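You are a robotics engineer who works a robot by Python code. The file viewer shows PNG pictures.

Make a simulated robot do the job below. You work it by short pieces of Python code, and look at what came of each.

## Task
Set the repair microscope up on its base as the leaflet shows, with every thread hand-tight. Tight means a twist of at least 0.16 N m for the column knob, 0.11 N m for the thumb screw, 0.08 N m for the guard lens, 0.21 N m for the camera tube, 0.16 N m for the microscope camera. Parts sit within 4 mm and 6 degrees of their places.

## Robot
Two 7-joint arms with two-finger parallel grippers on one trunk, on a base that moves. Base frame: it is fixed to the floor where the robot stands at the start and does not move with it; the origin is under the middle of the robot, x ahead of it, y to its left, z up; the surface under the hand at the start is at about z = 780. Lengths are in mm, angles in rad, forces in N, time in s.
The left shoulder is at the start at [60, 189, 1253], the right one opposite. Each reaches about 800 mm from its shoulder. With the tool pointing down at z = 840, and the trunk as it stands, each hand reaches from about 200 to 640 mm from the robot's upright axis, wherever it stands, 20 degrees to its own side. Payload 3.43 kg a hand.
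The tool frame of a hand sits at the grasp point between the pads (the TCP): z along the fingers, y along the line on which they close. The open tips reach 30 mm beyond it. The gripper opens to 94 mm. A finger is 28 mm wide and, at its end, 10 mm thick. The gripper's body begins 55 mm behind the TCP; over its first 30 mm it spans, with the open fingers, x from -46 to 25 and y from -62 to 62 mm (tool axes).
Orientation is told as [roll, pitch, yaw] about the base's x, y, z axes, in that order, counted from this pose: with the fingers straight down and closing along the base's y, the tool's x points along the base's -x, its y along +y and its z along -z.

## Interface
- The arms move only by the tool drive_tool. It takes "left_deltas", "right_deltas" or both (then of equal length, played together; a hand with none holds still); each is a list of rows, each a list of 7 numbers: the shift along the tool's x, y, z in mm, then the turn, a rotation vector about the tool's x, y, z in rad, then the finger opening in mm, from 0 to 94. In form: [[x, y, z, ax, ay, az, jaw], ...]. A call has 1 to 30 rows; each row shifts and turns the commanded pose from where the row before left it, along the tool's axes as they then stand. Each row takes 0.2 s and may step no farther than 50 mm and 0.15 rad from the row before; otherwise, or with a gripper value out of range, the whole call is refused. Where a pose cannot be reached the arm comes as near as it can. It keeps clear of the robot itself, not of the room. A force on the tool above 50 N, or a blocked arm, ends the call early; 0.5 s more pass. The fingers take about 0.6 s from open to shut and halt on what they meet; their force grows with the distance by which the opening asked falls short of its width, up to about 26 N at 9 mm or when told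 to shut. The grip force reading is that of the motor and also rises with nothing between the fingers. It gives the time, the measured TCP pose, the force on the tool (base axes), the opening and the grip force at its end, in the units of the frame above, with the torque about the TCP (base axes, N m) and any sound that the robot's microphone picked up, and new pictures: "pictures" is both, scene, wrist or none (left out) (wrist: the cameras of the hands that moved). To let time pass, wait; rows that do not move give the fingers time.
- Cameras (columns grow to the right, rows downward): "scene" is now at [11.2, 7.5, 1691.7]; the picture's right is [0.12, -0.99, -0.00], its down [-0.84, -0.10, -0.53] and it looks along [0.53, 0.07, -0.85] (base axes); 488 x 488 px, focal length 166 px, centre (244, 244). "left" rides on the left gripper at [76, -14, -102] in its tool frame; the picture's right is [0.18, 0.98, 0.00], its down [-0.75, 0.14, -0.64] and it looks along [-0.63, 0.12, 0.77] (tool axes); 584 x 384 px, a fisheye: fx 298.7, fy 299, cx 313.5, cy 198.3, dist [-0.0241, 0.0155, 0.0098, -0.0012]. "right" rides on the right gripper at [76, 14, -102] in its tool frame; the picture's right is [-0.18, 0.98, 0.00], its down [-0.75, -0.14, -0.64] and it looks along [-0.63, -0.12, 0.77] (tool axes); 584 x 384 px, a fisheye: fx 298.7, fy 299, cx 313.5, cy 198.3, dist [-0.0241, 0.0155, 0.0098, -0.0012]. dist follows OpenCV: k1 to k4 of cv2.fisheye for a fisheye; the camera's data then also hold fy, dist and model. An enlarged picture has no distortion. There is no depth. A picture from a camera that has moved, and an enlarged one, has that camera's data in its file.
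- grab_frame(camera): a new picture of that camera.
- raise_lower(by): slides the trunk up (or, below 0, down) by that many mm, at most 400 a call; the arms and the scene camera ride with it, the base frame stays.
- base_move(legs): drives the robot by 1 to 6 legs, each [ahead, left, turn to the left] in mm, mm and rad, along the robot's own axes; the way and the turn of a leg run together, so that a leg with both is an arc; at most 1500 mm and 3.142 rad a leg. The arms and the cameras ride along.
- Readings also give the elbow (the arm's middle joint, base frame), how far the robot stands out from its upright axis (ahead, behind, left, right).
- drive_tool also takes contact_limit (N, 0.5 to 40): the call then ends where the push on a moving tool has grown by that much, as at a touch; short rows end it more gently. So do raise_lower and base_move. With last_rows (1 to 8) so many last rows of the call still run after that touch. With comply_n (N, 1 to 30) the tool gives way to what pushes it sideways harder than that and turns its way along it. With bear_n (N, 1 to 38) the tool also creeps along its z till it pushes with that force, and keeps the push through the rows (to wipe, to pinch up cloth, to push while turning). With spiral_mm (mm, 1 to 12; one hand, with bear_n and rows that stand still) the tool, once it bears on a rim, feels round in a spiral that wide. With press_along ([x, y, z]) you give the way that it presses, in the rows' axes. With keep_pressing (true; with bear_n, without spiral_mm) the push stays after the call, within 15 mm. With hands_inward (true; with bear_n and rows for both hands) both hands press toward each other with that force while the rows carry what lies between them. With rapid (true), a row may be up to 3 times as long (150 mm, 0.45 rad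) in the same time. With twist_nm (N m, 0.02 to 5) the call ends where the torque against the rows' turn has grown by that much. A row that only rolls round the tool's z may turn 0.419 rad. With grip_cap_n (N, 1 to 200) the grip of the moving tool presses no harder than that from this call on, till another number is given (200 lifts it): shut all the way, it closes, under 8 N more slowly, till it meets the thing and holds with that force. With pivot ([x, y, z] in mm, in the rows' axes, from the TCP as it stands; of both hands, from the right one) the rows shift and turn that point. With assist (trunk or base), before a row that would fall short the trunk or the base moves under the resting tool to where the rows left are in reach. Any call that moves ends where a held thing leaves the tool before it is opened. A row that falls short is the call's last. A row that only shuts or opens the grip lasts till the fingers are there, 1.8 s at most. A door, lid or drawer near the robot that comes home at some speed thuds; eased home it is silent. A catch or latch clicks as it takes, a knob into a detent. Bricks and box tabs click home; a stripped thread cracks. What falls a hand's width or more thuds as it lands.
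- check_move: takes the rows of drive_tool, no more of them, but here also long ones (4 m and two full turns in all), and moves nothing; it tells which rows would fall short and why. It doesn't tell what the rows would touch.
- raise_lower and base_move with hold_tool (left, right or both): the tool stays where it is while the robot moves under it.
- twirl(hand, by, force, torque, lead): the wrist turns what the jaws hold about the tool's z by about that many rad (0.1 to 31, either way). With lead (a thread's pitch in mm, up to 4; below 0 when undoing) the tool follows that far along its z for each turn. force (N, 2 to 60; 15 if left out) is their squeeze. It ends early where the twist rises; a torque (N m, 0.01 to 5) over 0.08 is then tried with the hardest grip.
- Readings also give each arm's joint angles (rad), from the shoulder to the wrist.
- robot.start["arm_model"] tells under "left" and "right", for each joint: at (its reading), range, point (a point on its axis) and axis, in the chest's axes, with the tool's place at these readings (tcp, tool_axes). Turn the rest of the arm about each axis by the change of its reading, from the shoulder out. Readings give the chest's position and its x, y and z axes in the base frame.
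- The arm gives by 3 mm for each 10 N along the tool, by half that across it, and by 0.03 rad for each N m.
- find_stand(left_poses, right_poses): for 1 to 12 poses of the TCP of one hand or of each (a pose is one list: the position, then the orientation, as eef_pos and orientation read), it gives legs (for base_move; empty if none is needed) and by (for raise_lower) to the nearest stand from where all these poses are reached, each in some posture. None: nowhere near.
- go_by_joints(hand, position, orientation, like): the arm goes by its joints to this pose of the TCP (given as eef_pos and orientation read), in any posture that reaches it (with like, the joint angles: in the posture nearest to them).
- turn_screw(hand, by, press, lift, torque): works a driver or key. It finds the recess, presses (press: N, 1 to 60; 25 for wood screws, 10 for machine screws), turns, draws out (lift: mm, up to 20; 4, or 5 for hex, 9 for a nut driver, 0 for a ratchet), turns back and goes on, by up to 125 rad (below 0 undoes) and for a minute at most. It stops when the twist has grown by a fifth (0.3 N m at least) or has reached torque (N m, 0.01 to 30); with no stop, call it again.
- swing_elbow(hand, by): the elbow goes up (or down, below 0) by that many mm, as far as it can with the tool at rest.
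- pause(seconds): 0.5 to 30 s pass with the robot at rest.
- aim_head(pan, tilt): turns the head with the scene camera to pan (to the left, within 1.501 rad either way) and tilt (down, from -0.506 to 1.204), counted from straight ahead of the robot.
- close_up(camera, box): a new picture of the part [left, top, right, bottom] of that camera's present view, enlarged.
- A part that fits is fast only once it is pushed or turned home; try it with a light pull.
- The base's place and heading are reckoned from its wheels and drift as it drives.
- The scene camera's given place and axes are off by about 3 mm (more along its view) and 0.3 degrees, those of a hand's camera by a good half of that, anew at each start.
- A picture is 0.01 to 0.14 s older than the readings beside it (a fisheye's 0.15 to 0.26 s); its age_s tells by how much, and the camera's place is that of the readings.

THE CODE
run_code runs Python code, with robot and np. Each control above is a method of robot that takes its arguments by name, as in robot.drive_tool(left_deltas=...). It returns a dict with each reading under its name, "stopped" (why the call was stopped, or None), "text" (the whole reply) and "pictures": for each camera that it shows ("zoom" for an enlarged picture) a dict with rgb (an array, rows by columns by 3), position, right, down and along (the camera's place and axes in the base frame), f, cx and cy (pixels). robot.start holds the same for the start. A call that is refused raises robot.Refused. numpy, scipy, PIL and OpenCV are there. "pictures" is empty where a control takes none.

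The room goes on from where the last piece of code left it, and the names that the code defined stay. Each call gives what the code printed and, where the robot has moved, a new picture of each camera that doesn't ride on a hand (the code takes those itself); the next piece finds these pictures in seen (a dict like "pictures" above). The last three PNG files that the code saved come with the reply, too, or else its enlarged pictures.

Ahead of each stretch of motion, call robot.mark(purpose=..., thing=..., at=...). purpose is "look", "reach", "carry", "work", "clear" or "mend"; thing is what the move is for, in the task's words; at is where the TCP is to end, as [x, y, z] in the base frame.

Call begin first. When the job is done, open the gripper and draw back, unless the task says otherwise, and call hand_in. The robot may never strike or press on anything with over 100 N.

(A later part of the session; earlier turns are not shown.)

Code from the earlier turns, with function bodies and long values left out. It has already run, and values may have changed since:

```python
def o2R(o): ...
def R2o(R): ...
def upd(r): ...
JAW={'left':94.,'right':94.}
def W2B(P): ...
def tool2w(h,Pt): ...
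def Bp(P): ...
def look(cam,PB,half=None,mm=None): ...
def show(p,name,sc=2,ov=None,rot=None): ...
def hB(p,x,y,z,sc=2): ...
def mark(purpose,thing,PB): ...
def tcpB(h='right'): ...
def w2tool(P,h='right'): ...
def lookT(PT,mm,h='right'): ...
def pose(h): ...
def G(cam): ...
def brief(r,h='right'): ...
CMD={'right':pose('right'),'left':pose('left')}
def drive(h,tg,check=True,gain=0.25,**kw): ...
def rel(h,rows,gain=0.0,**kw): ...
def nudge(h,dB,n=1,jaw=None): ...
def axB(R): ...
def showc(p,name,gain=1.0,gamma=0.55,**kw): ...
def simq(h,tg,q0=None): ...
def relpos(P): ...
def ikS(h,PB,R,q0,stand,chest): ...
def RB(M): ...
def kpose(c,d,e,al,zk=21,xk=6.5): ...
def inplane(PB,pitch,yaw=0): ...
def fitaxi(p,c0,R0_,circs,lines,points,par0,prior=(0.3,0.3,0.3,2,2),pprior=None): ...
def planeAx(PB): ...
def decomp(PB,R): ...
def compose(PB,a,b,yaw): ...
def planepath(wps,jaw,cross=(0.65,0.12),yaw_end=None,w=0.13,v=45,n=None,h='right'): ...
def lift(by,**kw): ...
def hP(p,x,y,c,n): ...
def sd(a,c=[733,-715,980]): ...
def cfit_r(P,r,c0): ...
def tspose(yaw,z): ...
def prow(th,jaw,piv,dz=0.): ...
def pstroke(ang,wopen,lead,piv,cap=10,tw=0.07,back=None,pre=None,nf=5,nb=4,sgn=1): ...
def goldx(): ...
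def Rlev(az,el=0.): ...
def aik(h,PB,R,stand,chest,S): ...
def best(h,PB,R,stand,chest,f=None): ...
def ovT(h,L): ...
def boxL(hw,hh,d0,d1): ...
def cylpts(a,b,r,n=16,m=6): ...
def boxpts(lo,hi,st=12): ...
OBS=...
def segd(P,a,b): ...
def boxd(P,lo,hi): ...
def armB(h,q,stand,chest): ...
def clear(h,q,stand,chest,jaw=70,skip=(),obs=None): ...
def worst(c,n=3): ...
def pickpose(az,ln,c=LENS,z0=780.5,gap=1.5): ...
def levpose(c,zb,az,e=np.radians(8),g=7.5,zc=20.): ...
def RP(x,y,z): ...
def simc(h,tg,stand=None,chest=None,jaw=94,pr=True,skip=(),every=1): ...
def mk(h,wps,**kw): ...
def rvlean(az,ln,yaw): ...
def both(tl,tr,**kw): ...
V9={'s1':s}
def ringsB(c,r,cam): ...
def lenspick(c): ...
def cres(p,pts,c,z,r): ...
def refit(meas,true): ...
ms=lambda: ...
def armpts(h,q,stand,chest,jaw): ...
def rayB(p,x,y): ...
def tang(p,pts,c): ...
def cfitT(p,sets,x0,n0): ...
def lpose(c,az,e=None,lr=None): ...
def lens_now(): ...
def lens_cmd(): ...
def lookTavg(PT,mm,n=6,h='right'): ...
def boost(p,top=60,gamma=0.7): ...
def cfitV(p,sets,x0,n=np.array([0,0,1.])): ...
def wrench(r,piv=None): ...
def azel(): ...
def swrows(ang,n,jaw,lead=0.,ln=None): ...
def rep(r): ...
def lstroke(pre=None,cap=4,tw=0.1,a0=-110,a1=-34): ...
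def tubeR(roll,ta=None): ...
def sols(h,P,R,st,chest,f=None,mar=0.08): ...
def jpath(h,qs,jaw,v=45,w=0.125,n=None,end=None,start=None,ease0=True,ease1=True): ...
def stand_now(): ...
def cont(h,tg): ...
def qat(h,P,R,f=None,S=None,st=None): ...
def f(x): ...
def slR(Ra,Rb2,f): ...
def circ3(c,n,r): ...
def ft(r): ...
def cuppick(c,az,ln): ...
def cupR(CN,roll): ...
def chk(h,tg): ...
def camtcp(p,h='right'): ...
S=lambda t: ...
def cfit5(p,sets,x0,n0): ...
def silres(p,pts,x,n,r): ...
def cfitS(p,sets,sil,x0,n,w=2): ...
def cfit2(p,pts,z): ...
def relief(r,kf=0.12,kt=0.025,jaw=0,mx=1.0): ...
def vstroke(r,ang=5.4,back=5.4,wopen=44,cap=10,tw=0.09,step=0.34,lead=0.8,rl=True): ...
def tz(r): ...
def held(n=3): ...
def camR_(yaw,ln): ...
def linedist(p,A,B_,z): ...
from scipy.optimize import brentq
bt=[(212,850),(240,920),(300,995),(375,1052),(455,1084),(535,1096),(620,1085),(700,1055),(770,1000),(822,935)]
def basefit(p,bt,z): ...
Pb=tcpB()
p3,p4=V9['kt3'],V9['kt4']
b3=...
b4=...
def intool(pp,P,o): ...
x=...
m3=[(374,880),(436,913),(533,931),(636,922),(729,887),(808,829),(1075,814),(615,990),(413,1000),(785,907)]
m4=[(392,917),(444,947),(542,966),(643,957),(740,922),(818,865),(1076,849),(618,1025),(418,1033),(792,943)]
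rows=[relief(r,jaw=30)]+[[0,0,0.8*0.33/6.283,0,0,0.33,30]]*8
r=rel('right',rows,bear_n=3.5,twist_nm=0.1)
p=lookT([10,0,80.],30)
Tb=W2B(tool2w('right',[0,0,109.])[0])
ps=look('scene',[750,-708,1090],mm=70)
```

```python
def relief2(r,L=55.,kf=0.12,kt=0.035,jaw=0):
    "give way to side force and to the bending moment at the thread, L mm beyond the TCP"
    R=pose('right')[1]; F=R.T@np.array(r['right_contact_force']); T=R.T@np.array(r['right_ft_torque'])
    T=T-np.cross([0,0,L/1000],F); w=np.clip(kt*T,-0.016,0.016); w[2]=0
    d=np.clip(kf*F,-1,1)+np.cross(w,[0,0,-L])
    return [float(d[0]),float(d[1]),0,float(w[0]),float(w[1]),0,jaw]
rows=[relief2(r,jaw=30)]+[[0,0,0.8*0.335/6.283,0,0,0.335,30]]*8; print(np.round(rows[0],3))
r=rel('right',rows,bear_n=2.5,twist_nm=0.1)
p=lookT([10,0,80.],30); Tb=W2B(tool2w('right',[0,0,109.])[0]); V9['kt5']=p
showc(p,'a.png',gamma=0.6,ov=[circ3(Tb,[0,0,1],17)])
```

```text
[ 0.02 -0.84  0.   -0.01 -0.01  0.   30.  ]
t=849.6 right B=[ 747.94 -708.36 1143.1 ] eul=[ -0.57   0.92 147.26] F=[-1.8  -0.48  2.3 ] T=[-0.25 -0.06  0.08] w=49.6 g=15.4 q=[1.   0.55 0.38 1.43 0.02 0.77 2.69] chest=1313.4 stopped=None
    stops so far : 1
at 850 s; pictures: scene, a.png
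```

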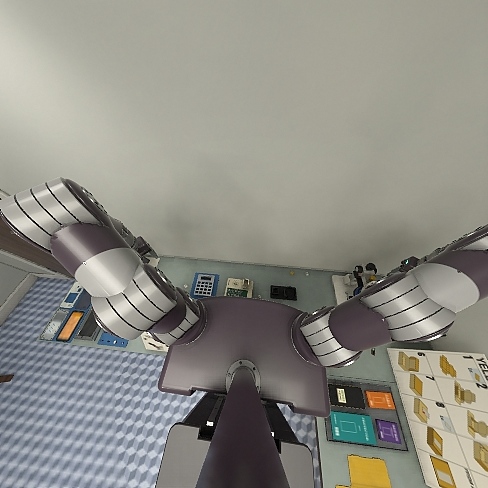

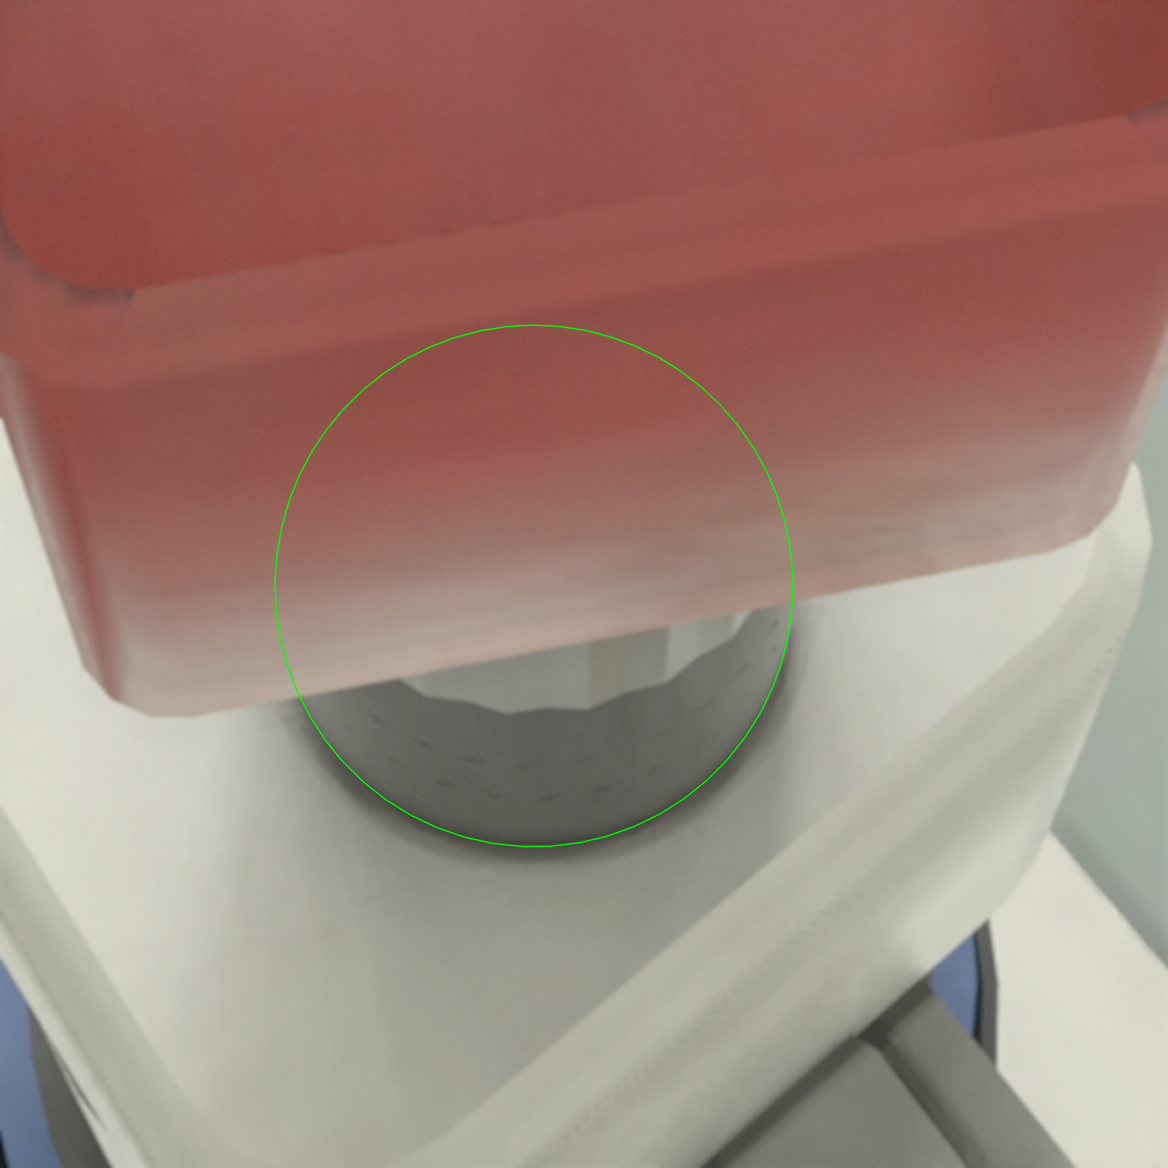

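```python
def cstroke(r,ang=4.712,back=4.712,cap=5,tw=0.08,step=0.3,dz=0.,kt=0.015):
    nb=int(np.ceil(back/0.415)); r0=np.array(relief2(r,kf=0.1,kt=kt)); r0[2]=dz; r0[6]=84
    rows=[[0,0,0,0,0,0,84],[float(x) for x in r0]]+[[0,0,0,0,0,-back/nb,84]]*nb+[[0,0,0,0,0,0,56],[0,0,0,0,0,0,0]]
    a=upd(robot.drive_tool(right_deltas=rows,grip_cap_n=cap)); print('  regrip w',a['right_width'],'F',a['right_contact_force'],'T',a['right_ft_torque'],a['stopped'])
    if a['stopped']: return a
    n=int(np.ceil(ang/step))
    r=upd(robot.drive_tool(right_deltas=[[0,0,0.8*ang/n/(2*np.pi),0,0,ang/n,0]]*n,twist_nm=tw,grip_cap_n=cap)); JAW['right']=0; CMD['right']=pose('right'); brief(r); return r
r=cstroke(r,dz=-1.2)
p=lookT([10,0,80.],30); Tb=W2B(tool2w('right',[0,0,109.])[0]); V9['kt6']=p
showc(p,'a.png',gamma=0.6,ov=[circ3(Tb,[0,0,1],17)])
if not r['stopped']:
    r=cstroke(r,cap=4)
    p=lookT([10,0,80.],30); Tb=W2B(tool2w('right',[0,0,109.])[0]); V9['kt7']=p
    showc(p,'b.png',gamma=0.6,ov=[circ3(Tb,[0,0,1],17)])
```

```text
regrip w 50.2 F [0.3, -0.3, -1.5] T [-0.04, -0.02, 0.01] None
t=859.5 right B=[ 748.49 -707.5  1140.4 ] eul=[ -0.52   1.03 147.26] F=[-2.01 -1.04  1.  ] T=[-0.04  0.01 -0.01] w=50.2 g=5.4 q=[1.   0.54 0.41 1.41 0.02 0.77 2.69] chest=1313.4 stopped=None
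    stops so far : 1
  regrip w 50.2 F [0.7, 0.6, -0.6] T [-0.06, 0.08, 0.02] None
t=869.4 right B=[ 747.66 -708.26 1140.9 ] eul=[ -0.52   0.97 147.15] F=[-0.9  -0.94 -0.8 ] T=[-0.02  0.06  0.05] w=50.2 g=5.6 q=[1.   0.54 0.41 1.4  0.02 0.78 2.69] chest=1313.0 stopped=None
    stops so far : 1
at 869 s; pictures: scene, a.png, b.png
```

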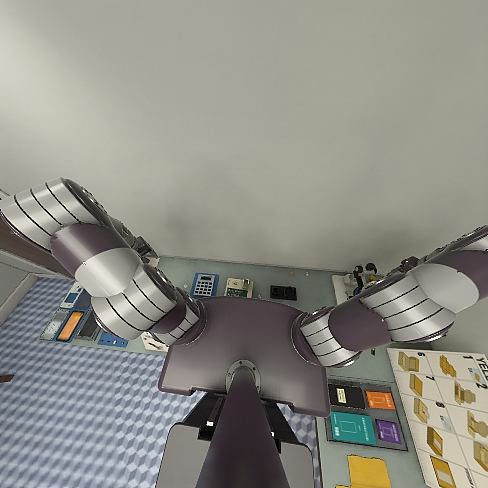

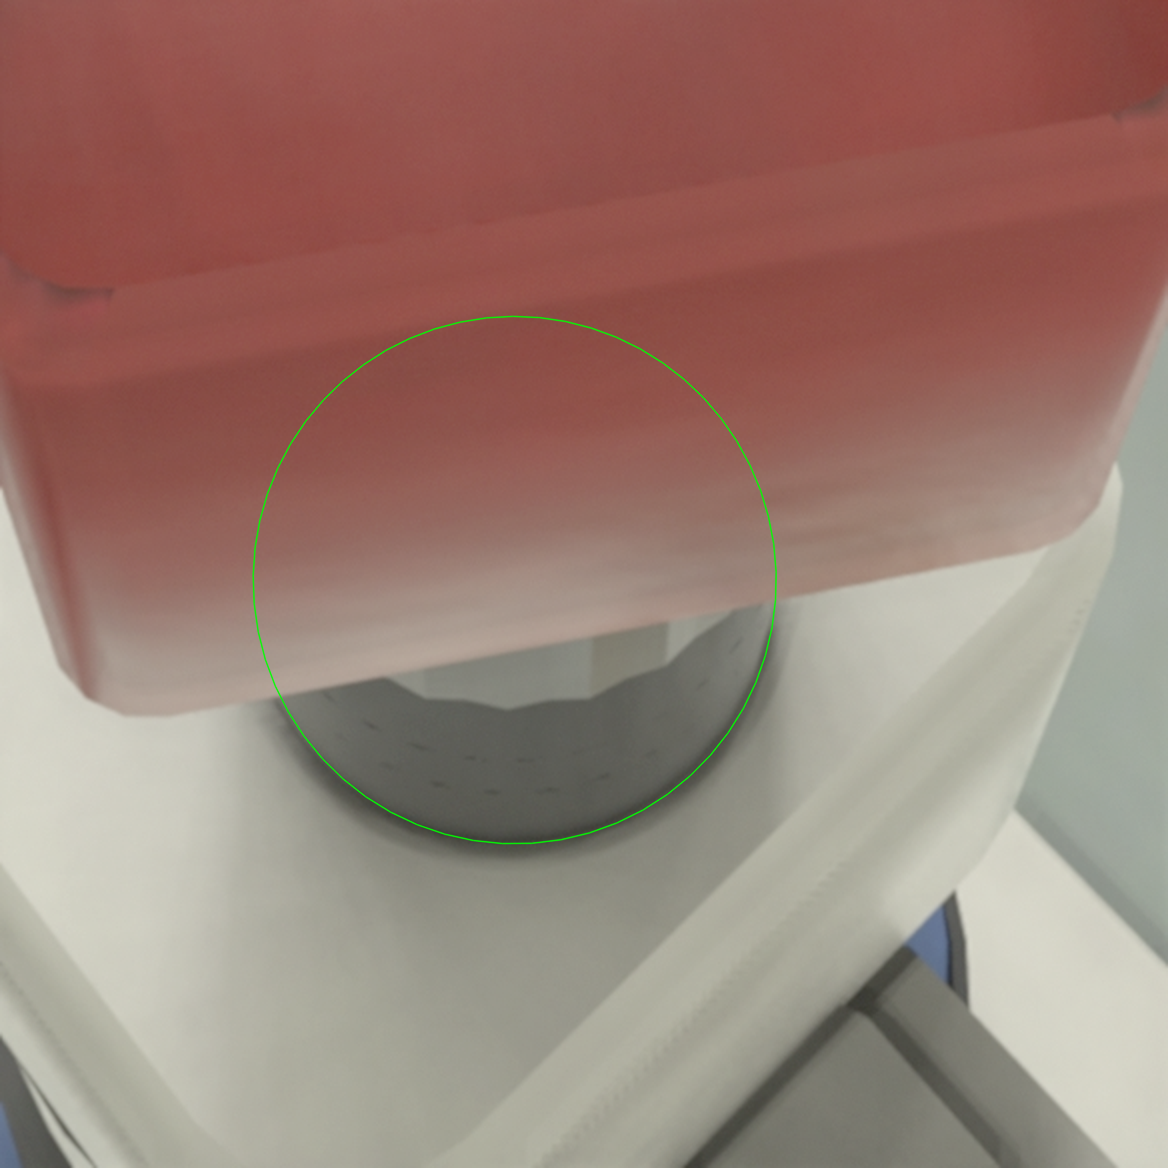

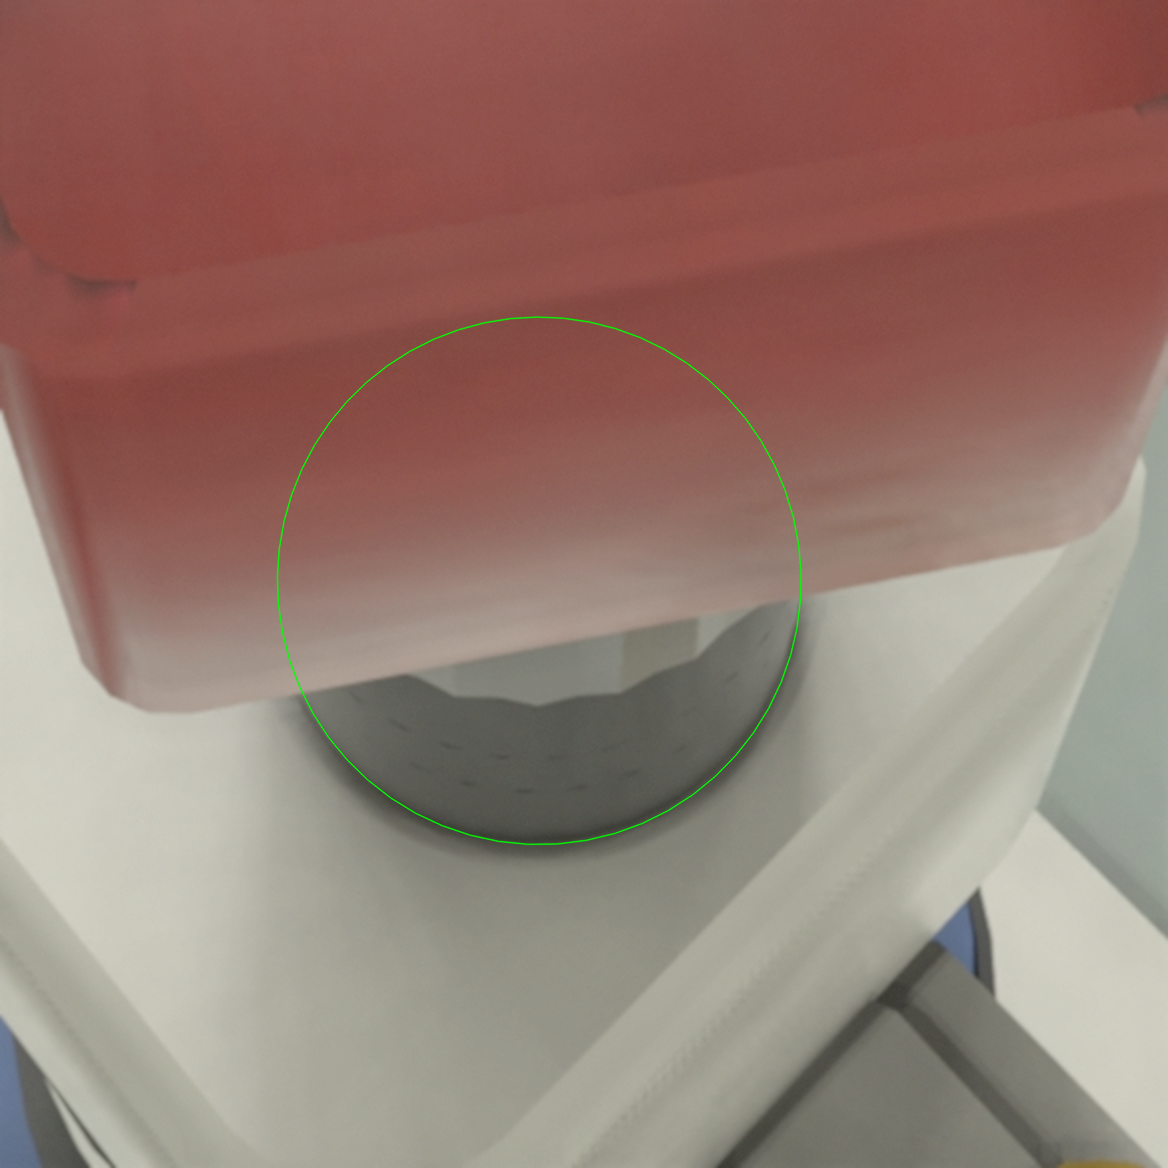

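```python
def knurl(pp,verts,base,edge):
    c,_=cfit2(pp,base,1033.5)
    A=[]
    for q in verts:
        z=brentq(lambda z:np.linalg.norm(hB(pp,*q,z)[:2]-c)-17.5,1040,1075); P=hB(pp,*q,z)[:2]-c; A.append(np.degrees(np.arctan2(P[1],P[0])))
    e=hB(pp,*edge[1],1033)-hB(pp,*edge[0],1033); ea=(np.degrees(np.arctan2(e[1],e[0]))+45)%90-45
    return np.round(A,1),round(ea,1),np.round((np.array(A)-ea)%18,1)
print(knurl(V9['kt2'],[(422,960),(528,978),(633,968),(728,927)],bt,[(1030,660),(1130,1110)]))
print(knurl(V9['kt3'],[(436,913),(533,931),(636,922),(729,887)],b3,[(1060,770),(1148,1150)]))
print(knurl(V9['kt5'],[(423,698),(508,713),(590,709),(667,681)],[(312,722),(370,795),(450,837),(535,850),(620,837),(700,795),(762,722),(790,650)],[(430,1160),(1000,668)]))
print(knurl(V9['kt6'],[(425,698),(510,709),(592,698),(667,664)],[(292,718),(350,790),(430,832),(515,845),(600,832),(680,790),(742,718),(770,645)],[(372,1160),(980,612)]))
print(knurl(V9['kt7'],[(454,696),(538,706),(622,693),(696,659)],[(316,714),(374,786),(454,828),(539,841),(624,828),(704,786),(766,714),(795,640)],[(405,1160),(1000,610)]))
```

```text
(array([-119. , -103.5,  -88.5,  -74.5]), np.float64(-1.0), array([ 8. ,  5.5,  2.5, 16.5]))
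(array([-118.8, -103.6,  -88.1,  -73.4]), np.float64(0.2), array([ 7. ,  4.1,  1.7, 16.4]))
(array([-65.1, -49. , -34.1, -19.5]), np.float64(-5.1), array([12. , 10.1,  7. ,  3.6]))
(array([-60.5, -45. , -30.4, -16.2]), np.float64(-3.8), array([15.3, 12.8,  9.4,  5.6]))
(array([-59.8, -44.5, -29.4, -15.1]), np.float64(-3.2), array([15.5, 12.7,  9.9,  6.1]))
at 869 s; pictures: none, as the robot has not moved
```

```python
r=cstroke(r,cap=3.5,step=0.24,tw=0.07)
if not r['stopped']: r=cstroke(r,cap=3,step=0.18,tw=0.07)
p=lookT([10,0,80.],30); Tb=W2B(tool2w('right',[0,0,109.])[0]); V9['kt8']=p
showc(p,'a.png',gamma=0.6,ov=[circ3(Tb,[0,0,1],17)])
```

```text
regrip w 50.2 F [1.7, -1.0, 0.5] T [-0.03, -0.01, 0.0] None
t=880.4 right B=[ 747.19 -708.93 1142.1 ] eul=[ -0.74   1.03 147.15] F=[ 0.34 -0.24 -0.7 ] T=[-0.04  0.01  0.03] w=50.1 g=2.7 q=[1.01 0.53 0.42 1.4  0.03 0.78 2.68] chest=1312.8 stopped=None
    stops so far : 1
  regrip w 50.0 F [1.2, -0.2, -0.3] T [-0.03, 0.01, -0.01] None
t=892.8 right B=[ 748.74 -706.85 1141.8 ] eul=[ -0.52   0.92 147.49] F=[ 0.59 -0.98  0.7 ] T=[-0.04 -0.03  0.  ] w=50.0 g=2.8 q=[1.   0.53 0.43 1.39 0.02 0.78 2.69] chest=1312.8 stopped=None
    stops so far : 1
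at 893 s; pictures: scene, a.png
```

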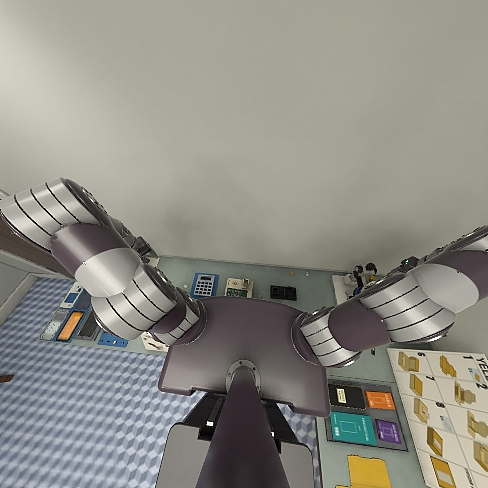

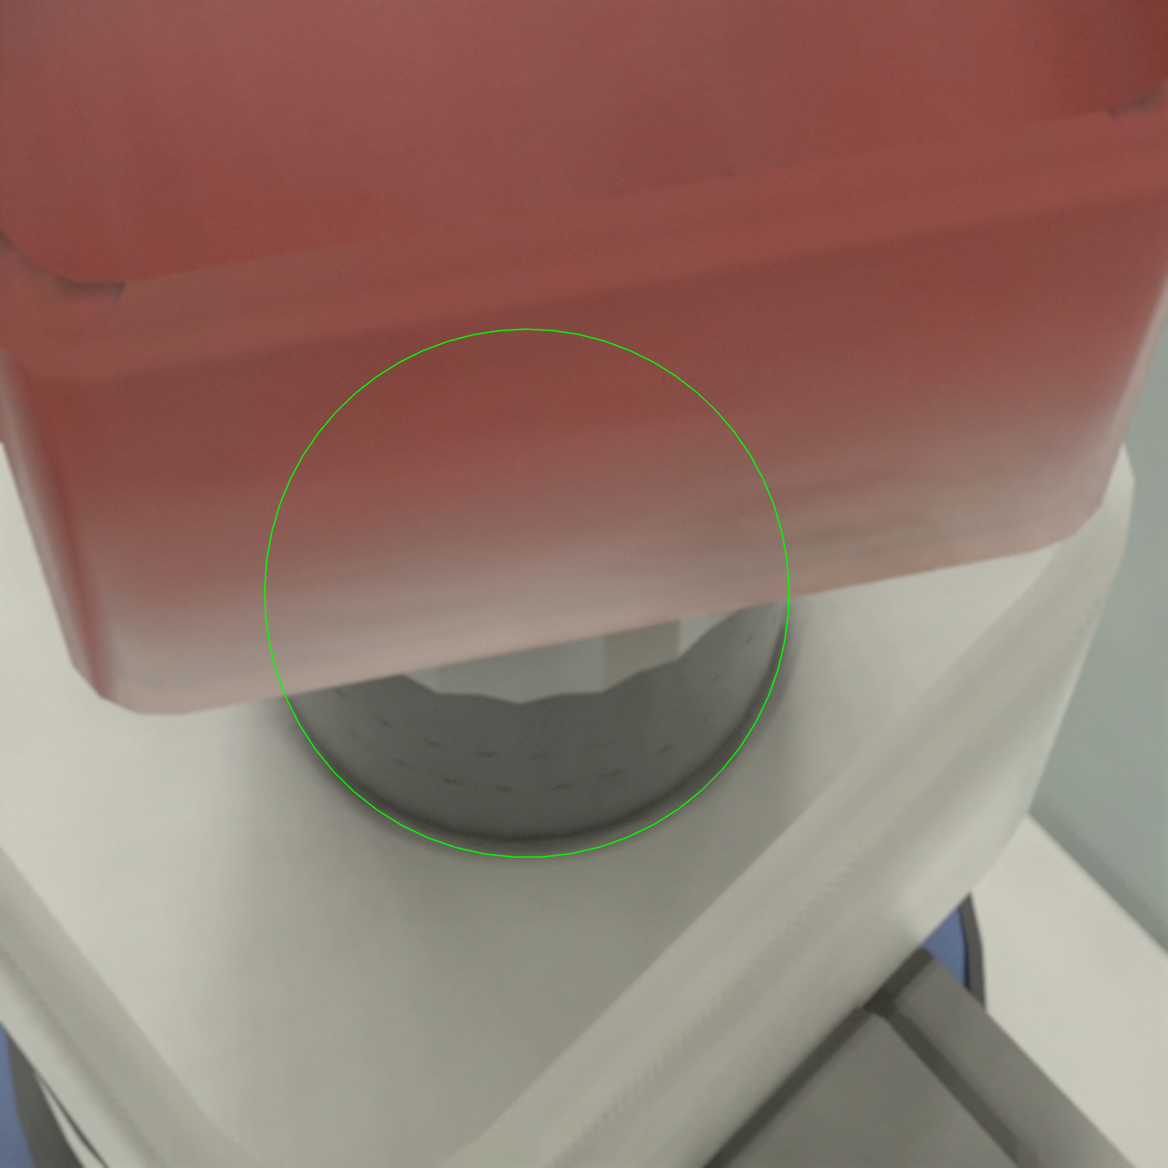

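```python
r=cstroke(r,ang=3.1416,back=3.1416,cap=3,step=0.12,tw=0.07)
p=lookT([10,0,80.],30); Tb=W2B(tool2w('right',[0,0,109.])[0]); V9['kt9']=p
showc(p,'a.png',gamma=0.6,ov=[circ3(Tb,[0,0,1],17)])
```

```text
regrip w 50.0 F [-1.4, -0.1, 0.3] T [-0.07, 0.04, -0.01] None
t=900.2 right B=[ 747.62 -707.81 1143.2 ] eul=[  0.97  -0.8  -66.34] F=[ 0.54 -0.53  0.  ] T=[-0.02 -0.02 -0.08] w=50.0 g=3.5 q=[1.   0.52 0.44 1.38 0.02 0.78 0.14] chest=1312.8 stopped=stopped in row 7 (right hand): the torque grew by the amount asked; the commanded pose is now the measured one
    stops so far : 1
at 900 s; pictures: scene, a.png
```

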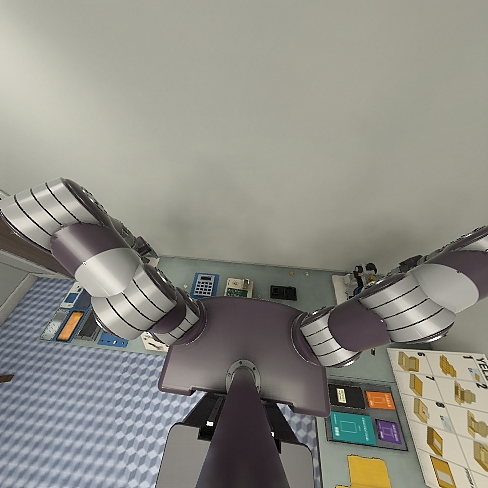

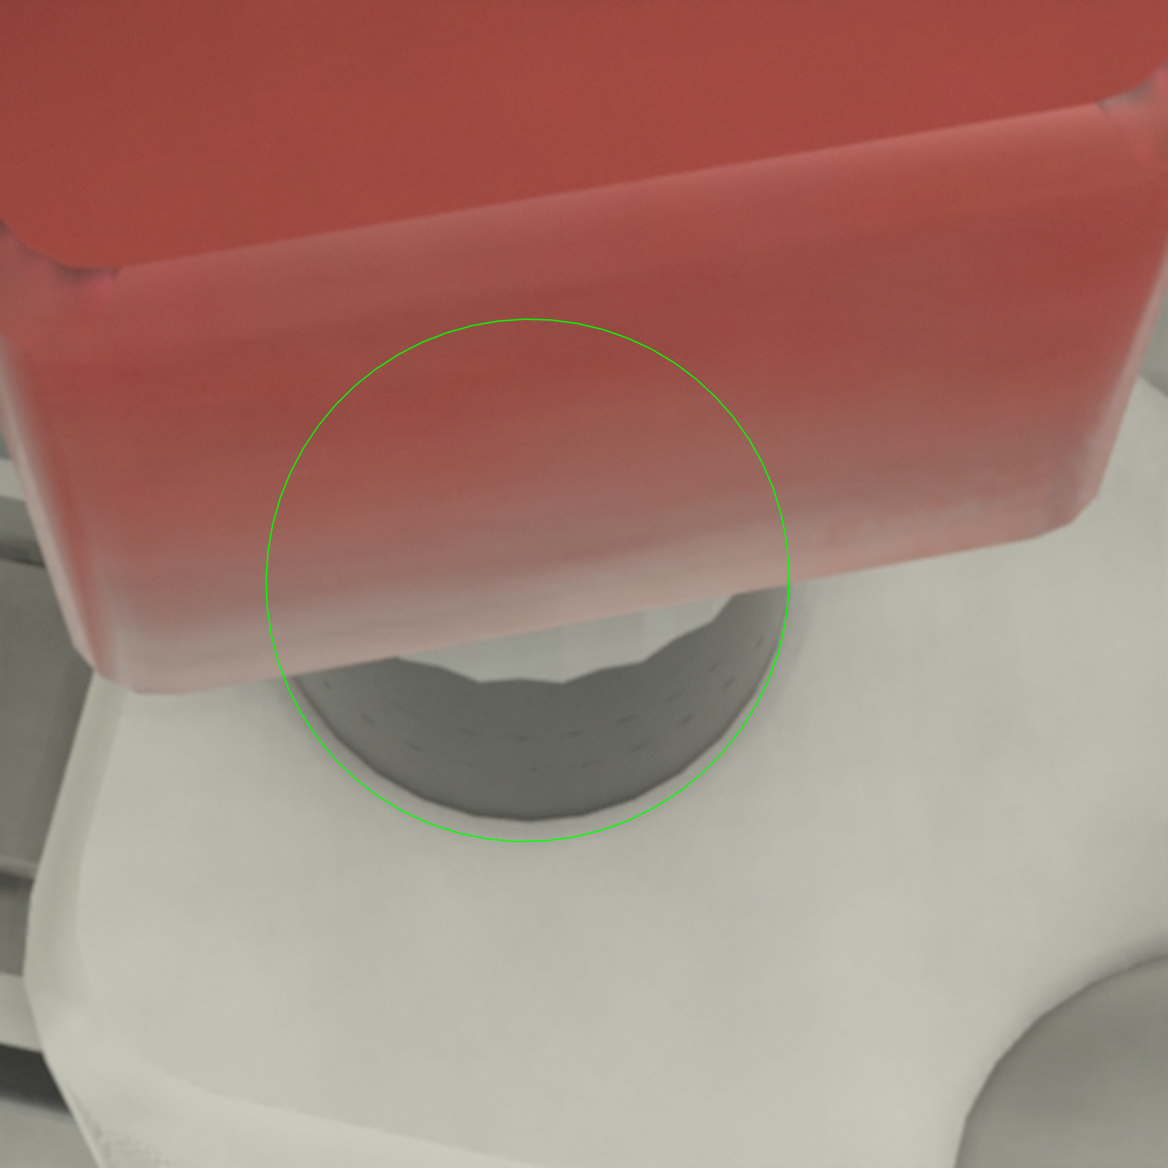

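```python
r=rel('right',[[0,0,0,0,0,0,0],[0,0,0,0,0,0,0]],grip_cap_n=20)
last=tz(r)
for i in range(10):
    st_=0.02 if last<0.1 else 0.011
    r=upd(robot.drive_tool(right_deltas=[[0,0,0,0,0,st_,0],[0,0,0,0,0,0,0]],grip_cap_n=20))
    L=[tz(r)]+(held(1) if tz(r)>0.15 else []); last=np.mean(L); print(i,L,r['right_joint angles'][6],r.get('heard'),r['right_width'])
    if last>0.225 or r.get('heard'): break
CMD['right']=pose('right')
```

```text
t=900.7 right B=[ 747.56 -707.68 1143.1 ] eul=[  0.97  -0.8  -66.45] F=[-0.58  0.44 -0.6 ] T=[ 0.01 -0.01 -0.06] w=49.8 g=19.6 q=[1.   0.52 0.44 1.38 0.02 0.78 0.14] chest=1312.8 stopped=None
    left_mean force : [-0.17, 0.22, -0.11]
    right_mean force : [0.1, -0.68, -0.12]
    stops so far : 1
0 [0.15] 0.145 None 49.8
1 [0.12] 0.161 None 49.8
2 [0.16, 0.16] 0.169 None 49.8
3 [0.15] 0.18 None 49.8
4 [0.17, 0.11] 0.192 None 49.8
5 [0.17, 0.17] 0.202 None 49.8
6 [0.17, 0.15] 0.218 None 49.3
7 [0.15] 0.225 None 49.3
8 [0.19, 0.19] 0.236 None 49.3
9 [0.16, 0.15] 0.251 None 49.3
at 909 s; pictures: scene
```

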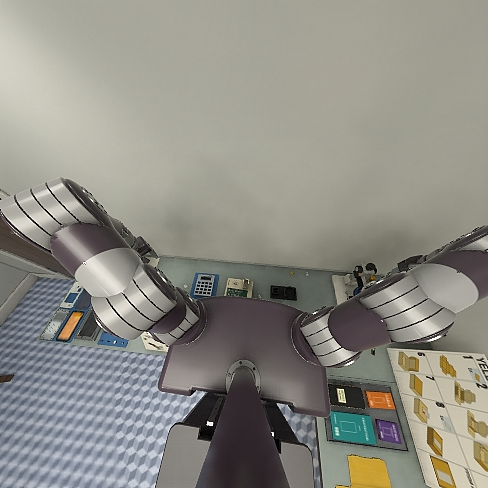

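```python
p=lookT([10,0,80.],30); V9['kt10']=p; Tb=W2B(tool2w('right',[0,0,109.])[0])
showc(p,'a.png',gamma=0.6,ov=[circ3(Tb,[0,0,1],17)])
show(G('right'),'b.png')
```

```text
at 909 s; pictures: a.png, b.png
```

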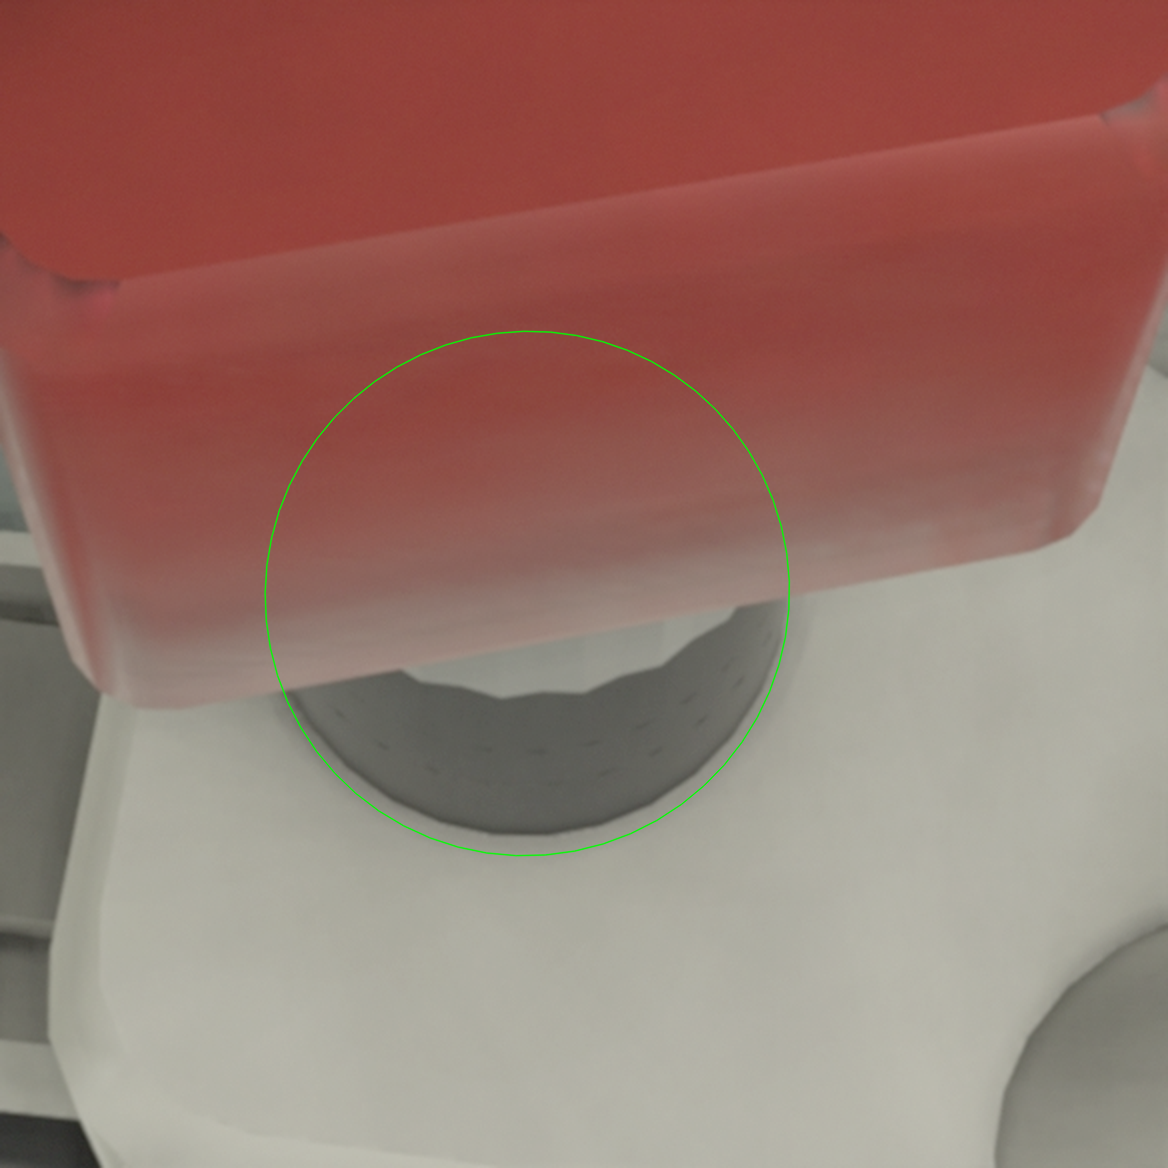

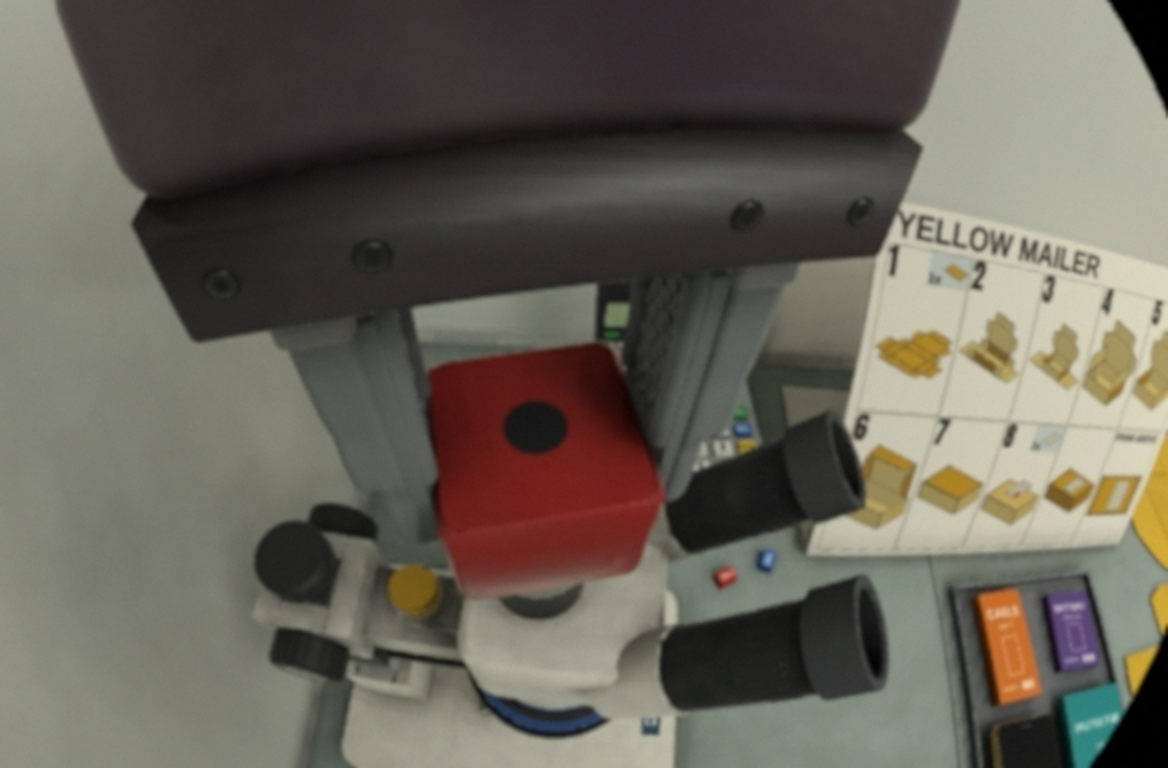

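```python
hist=[]
for i in range(6):
    r=upd(robot.drive_tool(right_deltas=[[0,0,0,0,0,0.035,0],[0,0,0,0,0,0,0]],grip_cap_n=20))
    L=[tz(r)]; hist+=L; yaw=np.degrees(R2o(axB(o2R(r['right_orientation'])))[2]); print(i,L,r['right_joint angles'][6],round(yaw,1),r.get('heard'),r['right_width'])
    if np.mean(hist[-2:])>0.24 or L[0]>0.28 or r.get('heard'): break
print(held(2)); CMD['right']=pose('right')
```

```text
0 [0.2] 0.286 -74.6 None 49.3
1 [0.22] 0.321 -76.5 None 49.3
2 [0.2] 0.354 -78.3 None 49.3
3 [0.25] 0.387 -80.6 None 49.3
4 [0.2] 0.426 -82.6 None 49.3
5 [0.31] 0.452 -84.3 None 49.3
[0.29, 0.28]
at 913 s; pictures: scene
```

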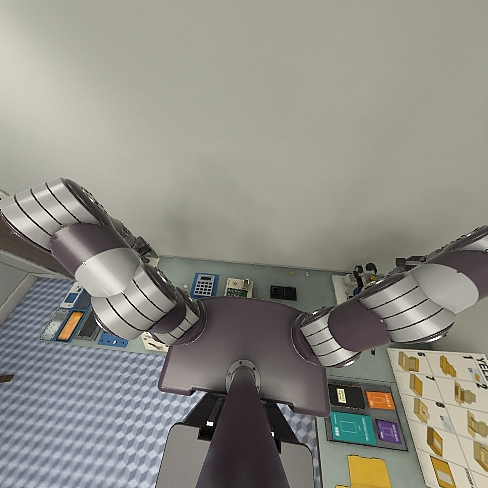

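```python
p=lookT([20,0,80.],55); V9['kt11']=p; showc(p,'a.png',gamma=0.6)
OBS['cube']=np.array([748,-708,0])+boxpts([-27,-27,1084],[27,27,1136])
P0=W2B(CMD['right'][0]); Rc1=CMD['right'][1]; JAW['right']=68
Pe=np.array([735,-500,1195.])
tg=[(CMD['right'][0],Rc1,68)]+mk('right',[(P0+[0,0,46],Rc1,72),(np.array([745,-650,1194.]),Rc1,72),(Pe,Rc1,72)],v=35)
print(chk('right',tg)); Q=simq('right',tg)
sN=stand_now()
print([(W2B(t[0]).round().tolist(),round(clear('right',q[:7],sN,1313,t[2])['cube'][0]),round(q[5],2),round(q[7],1)) for q,t in zip(Q,tg)])
```

```text
every row is in reach
[([748.0, -708.0, 1143.0], 3, np.float64(0.78), np.float64(0.0)), ([748.0, -708.0, 1160.0], 3, np.float64(0.82), np.float64(0.0)), ([748.0, -701.0, 1186.0], 19, np.float64(0.87), np.float64(0.0)), ([746.0, -670.0, 1192.0], 25, np.float64(0.82), np.float64(0.0)), ([744.0, -637.0, 1194.0], 38, np.float64(0.78), np.float64(0.0)), ([742.0, -604.0, 1194.0], 66, np.float64(0.73), np.float64(0.0)), ([740.0, -570.0, 1195.0], 98, np.float64(0.69), np.float64(0.0)), ([737.0, -537.0, 1195.0], 130, np.float64(0.65), np.float64(0.0)), ([736.0, -512.0, 1195.0], 155, np.float64(0.63), np.float64(0.0)), ([735.0, -500.0, 1195.0], 166, np.float64(0.62), np.float64(0.0))]
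at 913 s; pictures: scene, a.png
```

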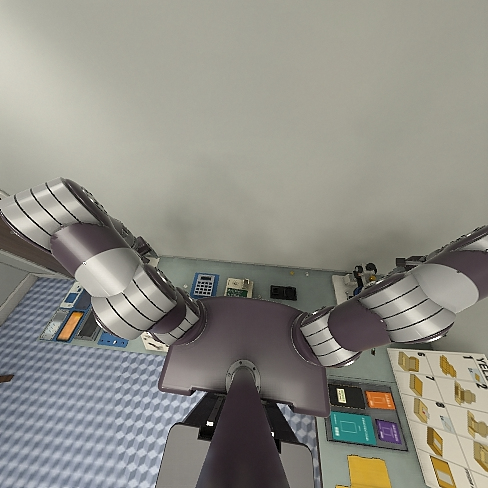

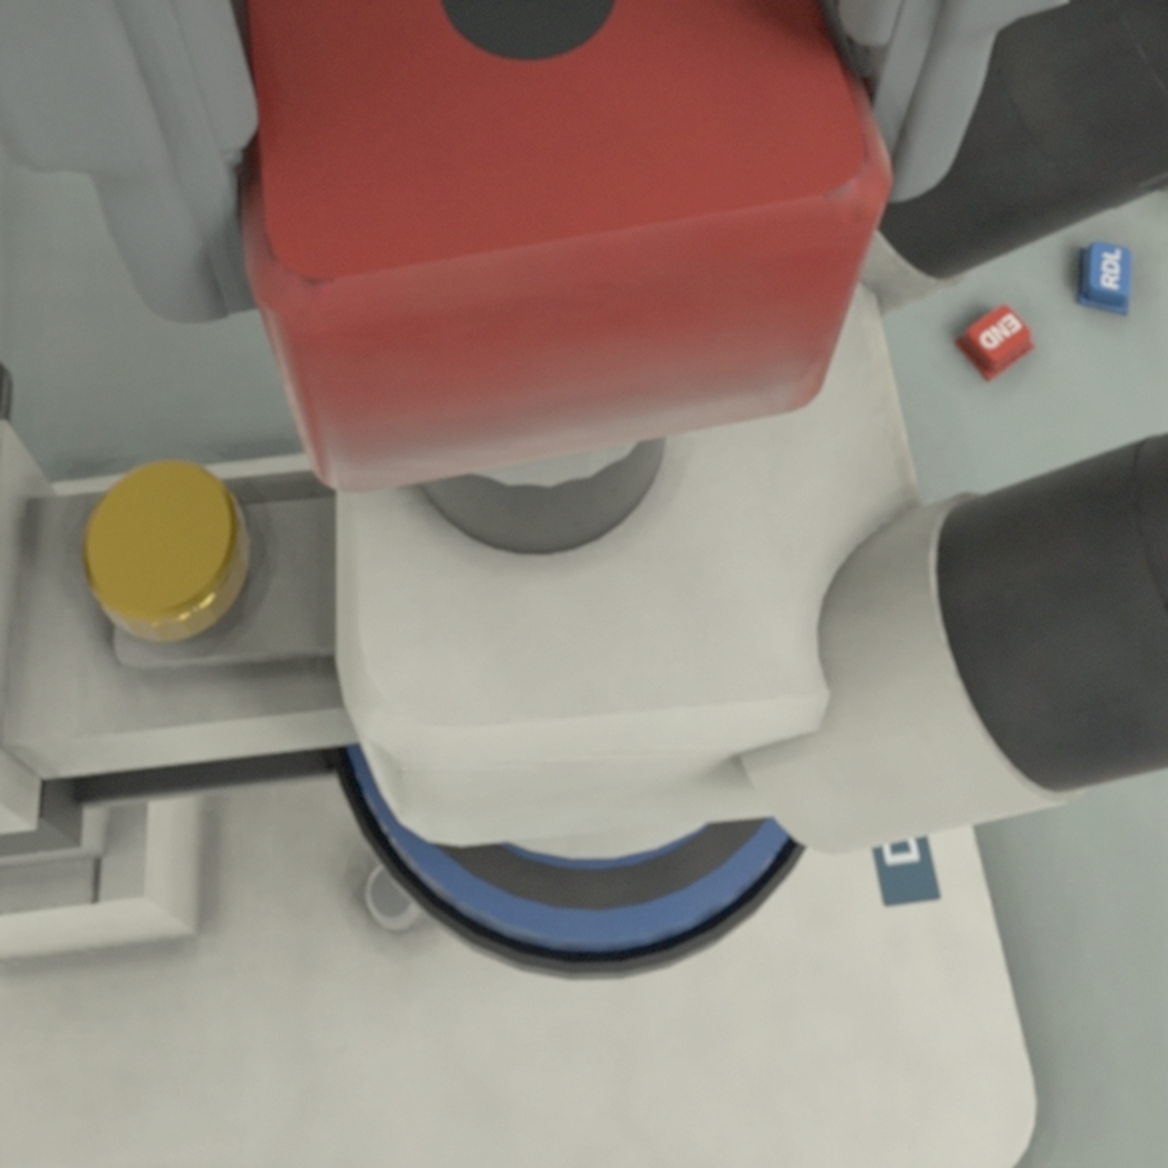

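```python
def ang(a,b,z): 
    e=hB(p,*b,z)-hB(p,*a,z); return round((np.degrees(np.arctan2(e[1],e[0]))+45)%90-45,1)
print('cube top',ang((335,278),(820,195),1133),'cube bottom',ang((370,488),(790,410),1093))
print('head side',ang((420,727),(810,696),1033),'head back',ang((336,500),(338,650),1031),'head front',ang((882,320),(917,495),1031))
print('arm',ang((60,742),(335,708),985),'base front',ang((975,835),(1032,1080),798))
```

```text
cube top 5.1 cube bottom 5.2
head side -1.0 head back 0.7 head front -1.6
arm 1.3 base front 0.8
at 913 s; pictures: none, as the robot has not moved
```

```python
mark('clear','microscope camera',Pe)
r=drive('right',tg,grip_cap_n=200); brief(r)
g=G('right'); show(g,'a.png')
try:
    p=look('right',[745,-708,1000],mm=170); V9['final1']=p; showc(p,'b.png',gamma=0.7)
except Exception as e: print(e)
ps=look('scene',[760,-708,960],mm=260); showc(ps,'c.png',gamma=0.8)
```

```text
t=915.7 right B=[ 737.44 -498.91 1195.2 ] eul=[  0.92  -0.52 -85.3 ] F=[0.92 0.72 0.2 ] T=[-0.02  0.04  0.04] w=71.6 g=0.1 q=[ 0.63 -0.08  0.57  2.    0.01  0.63  0.84] chest=1313.3 stopped=None
    stops so far : 1
at 916 s; pictures: scene, a.png, b.png, c.png
```

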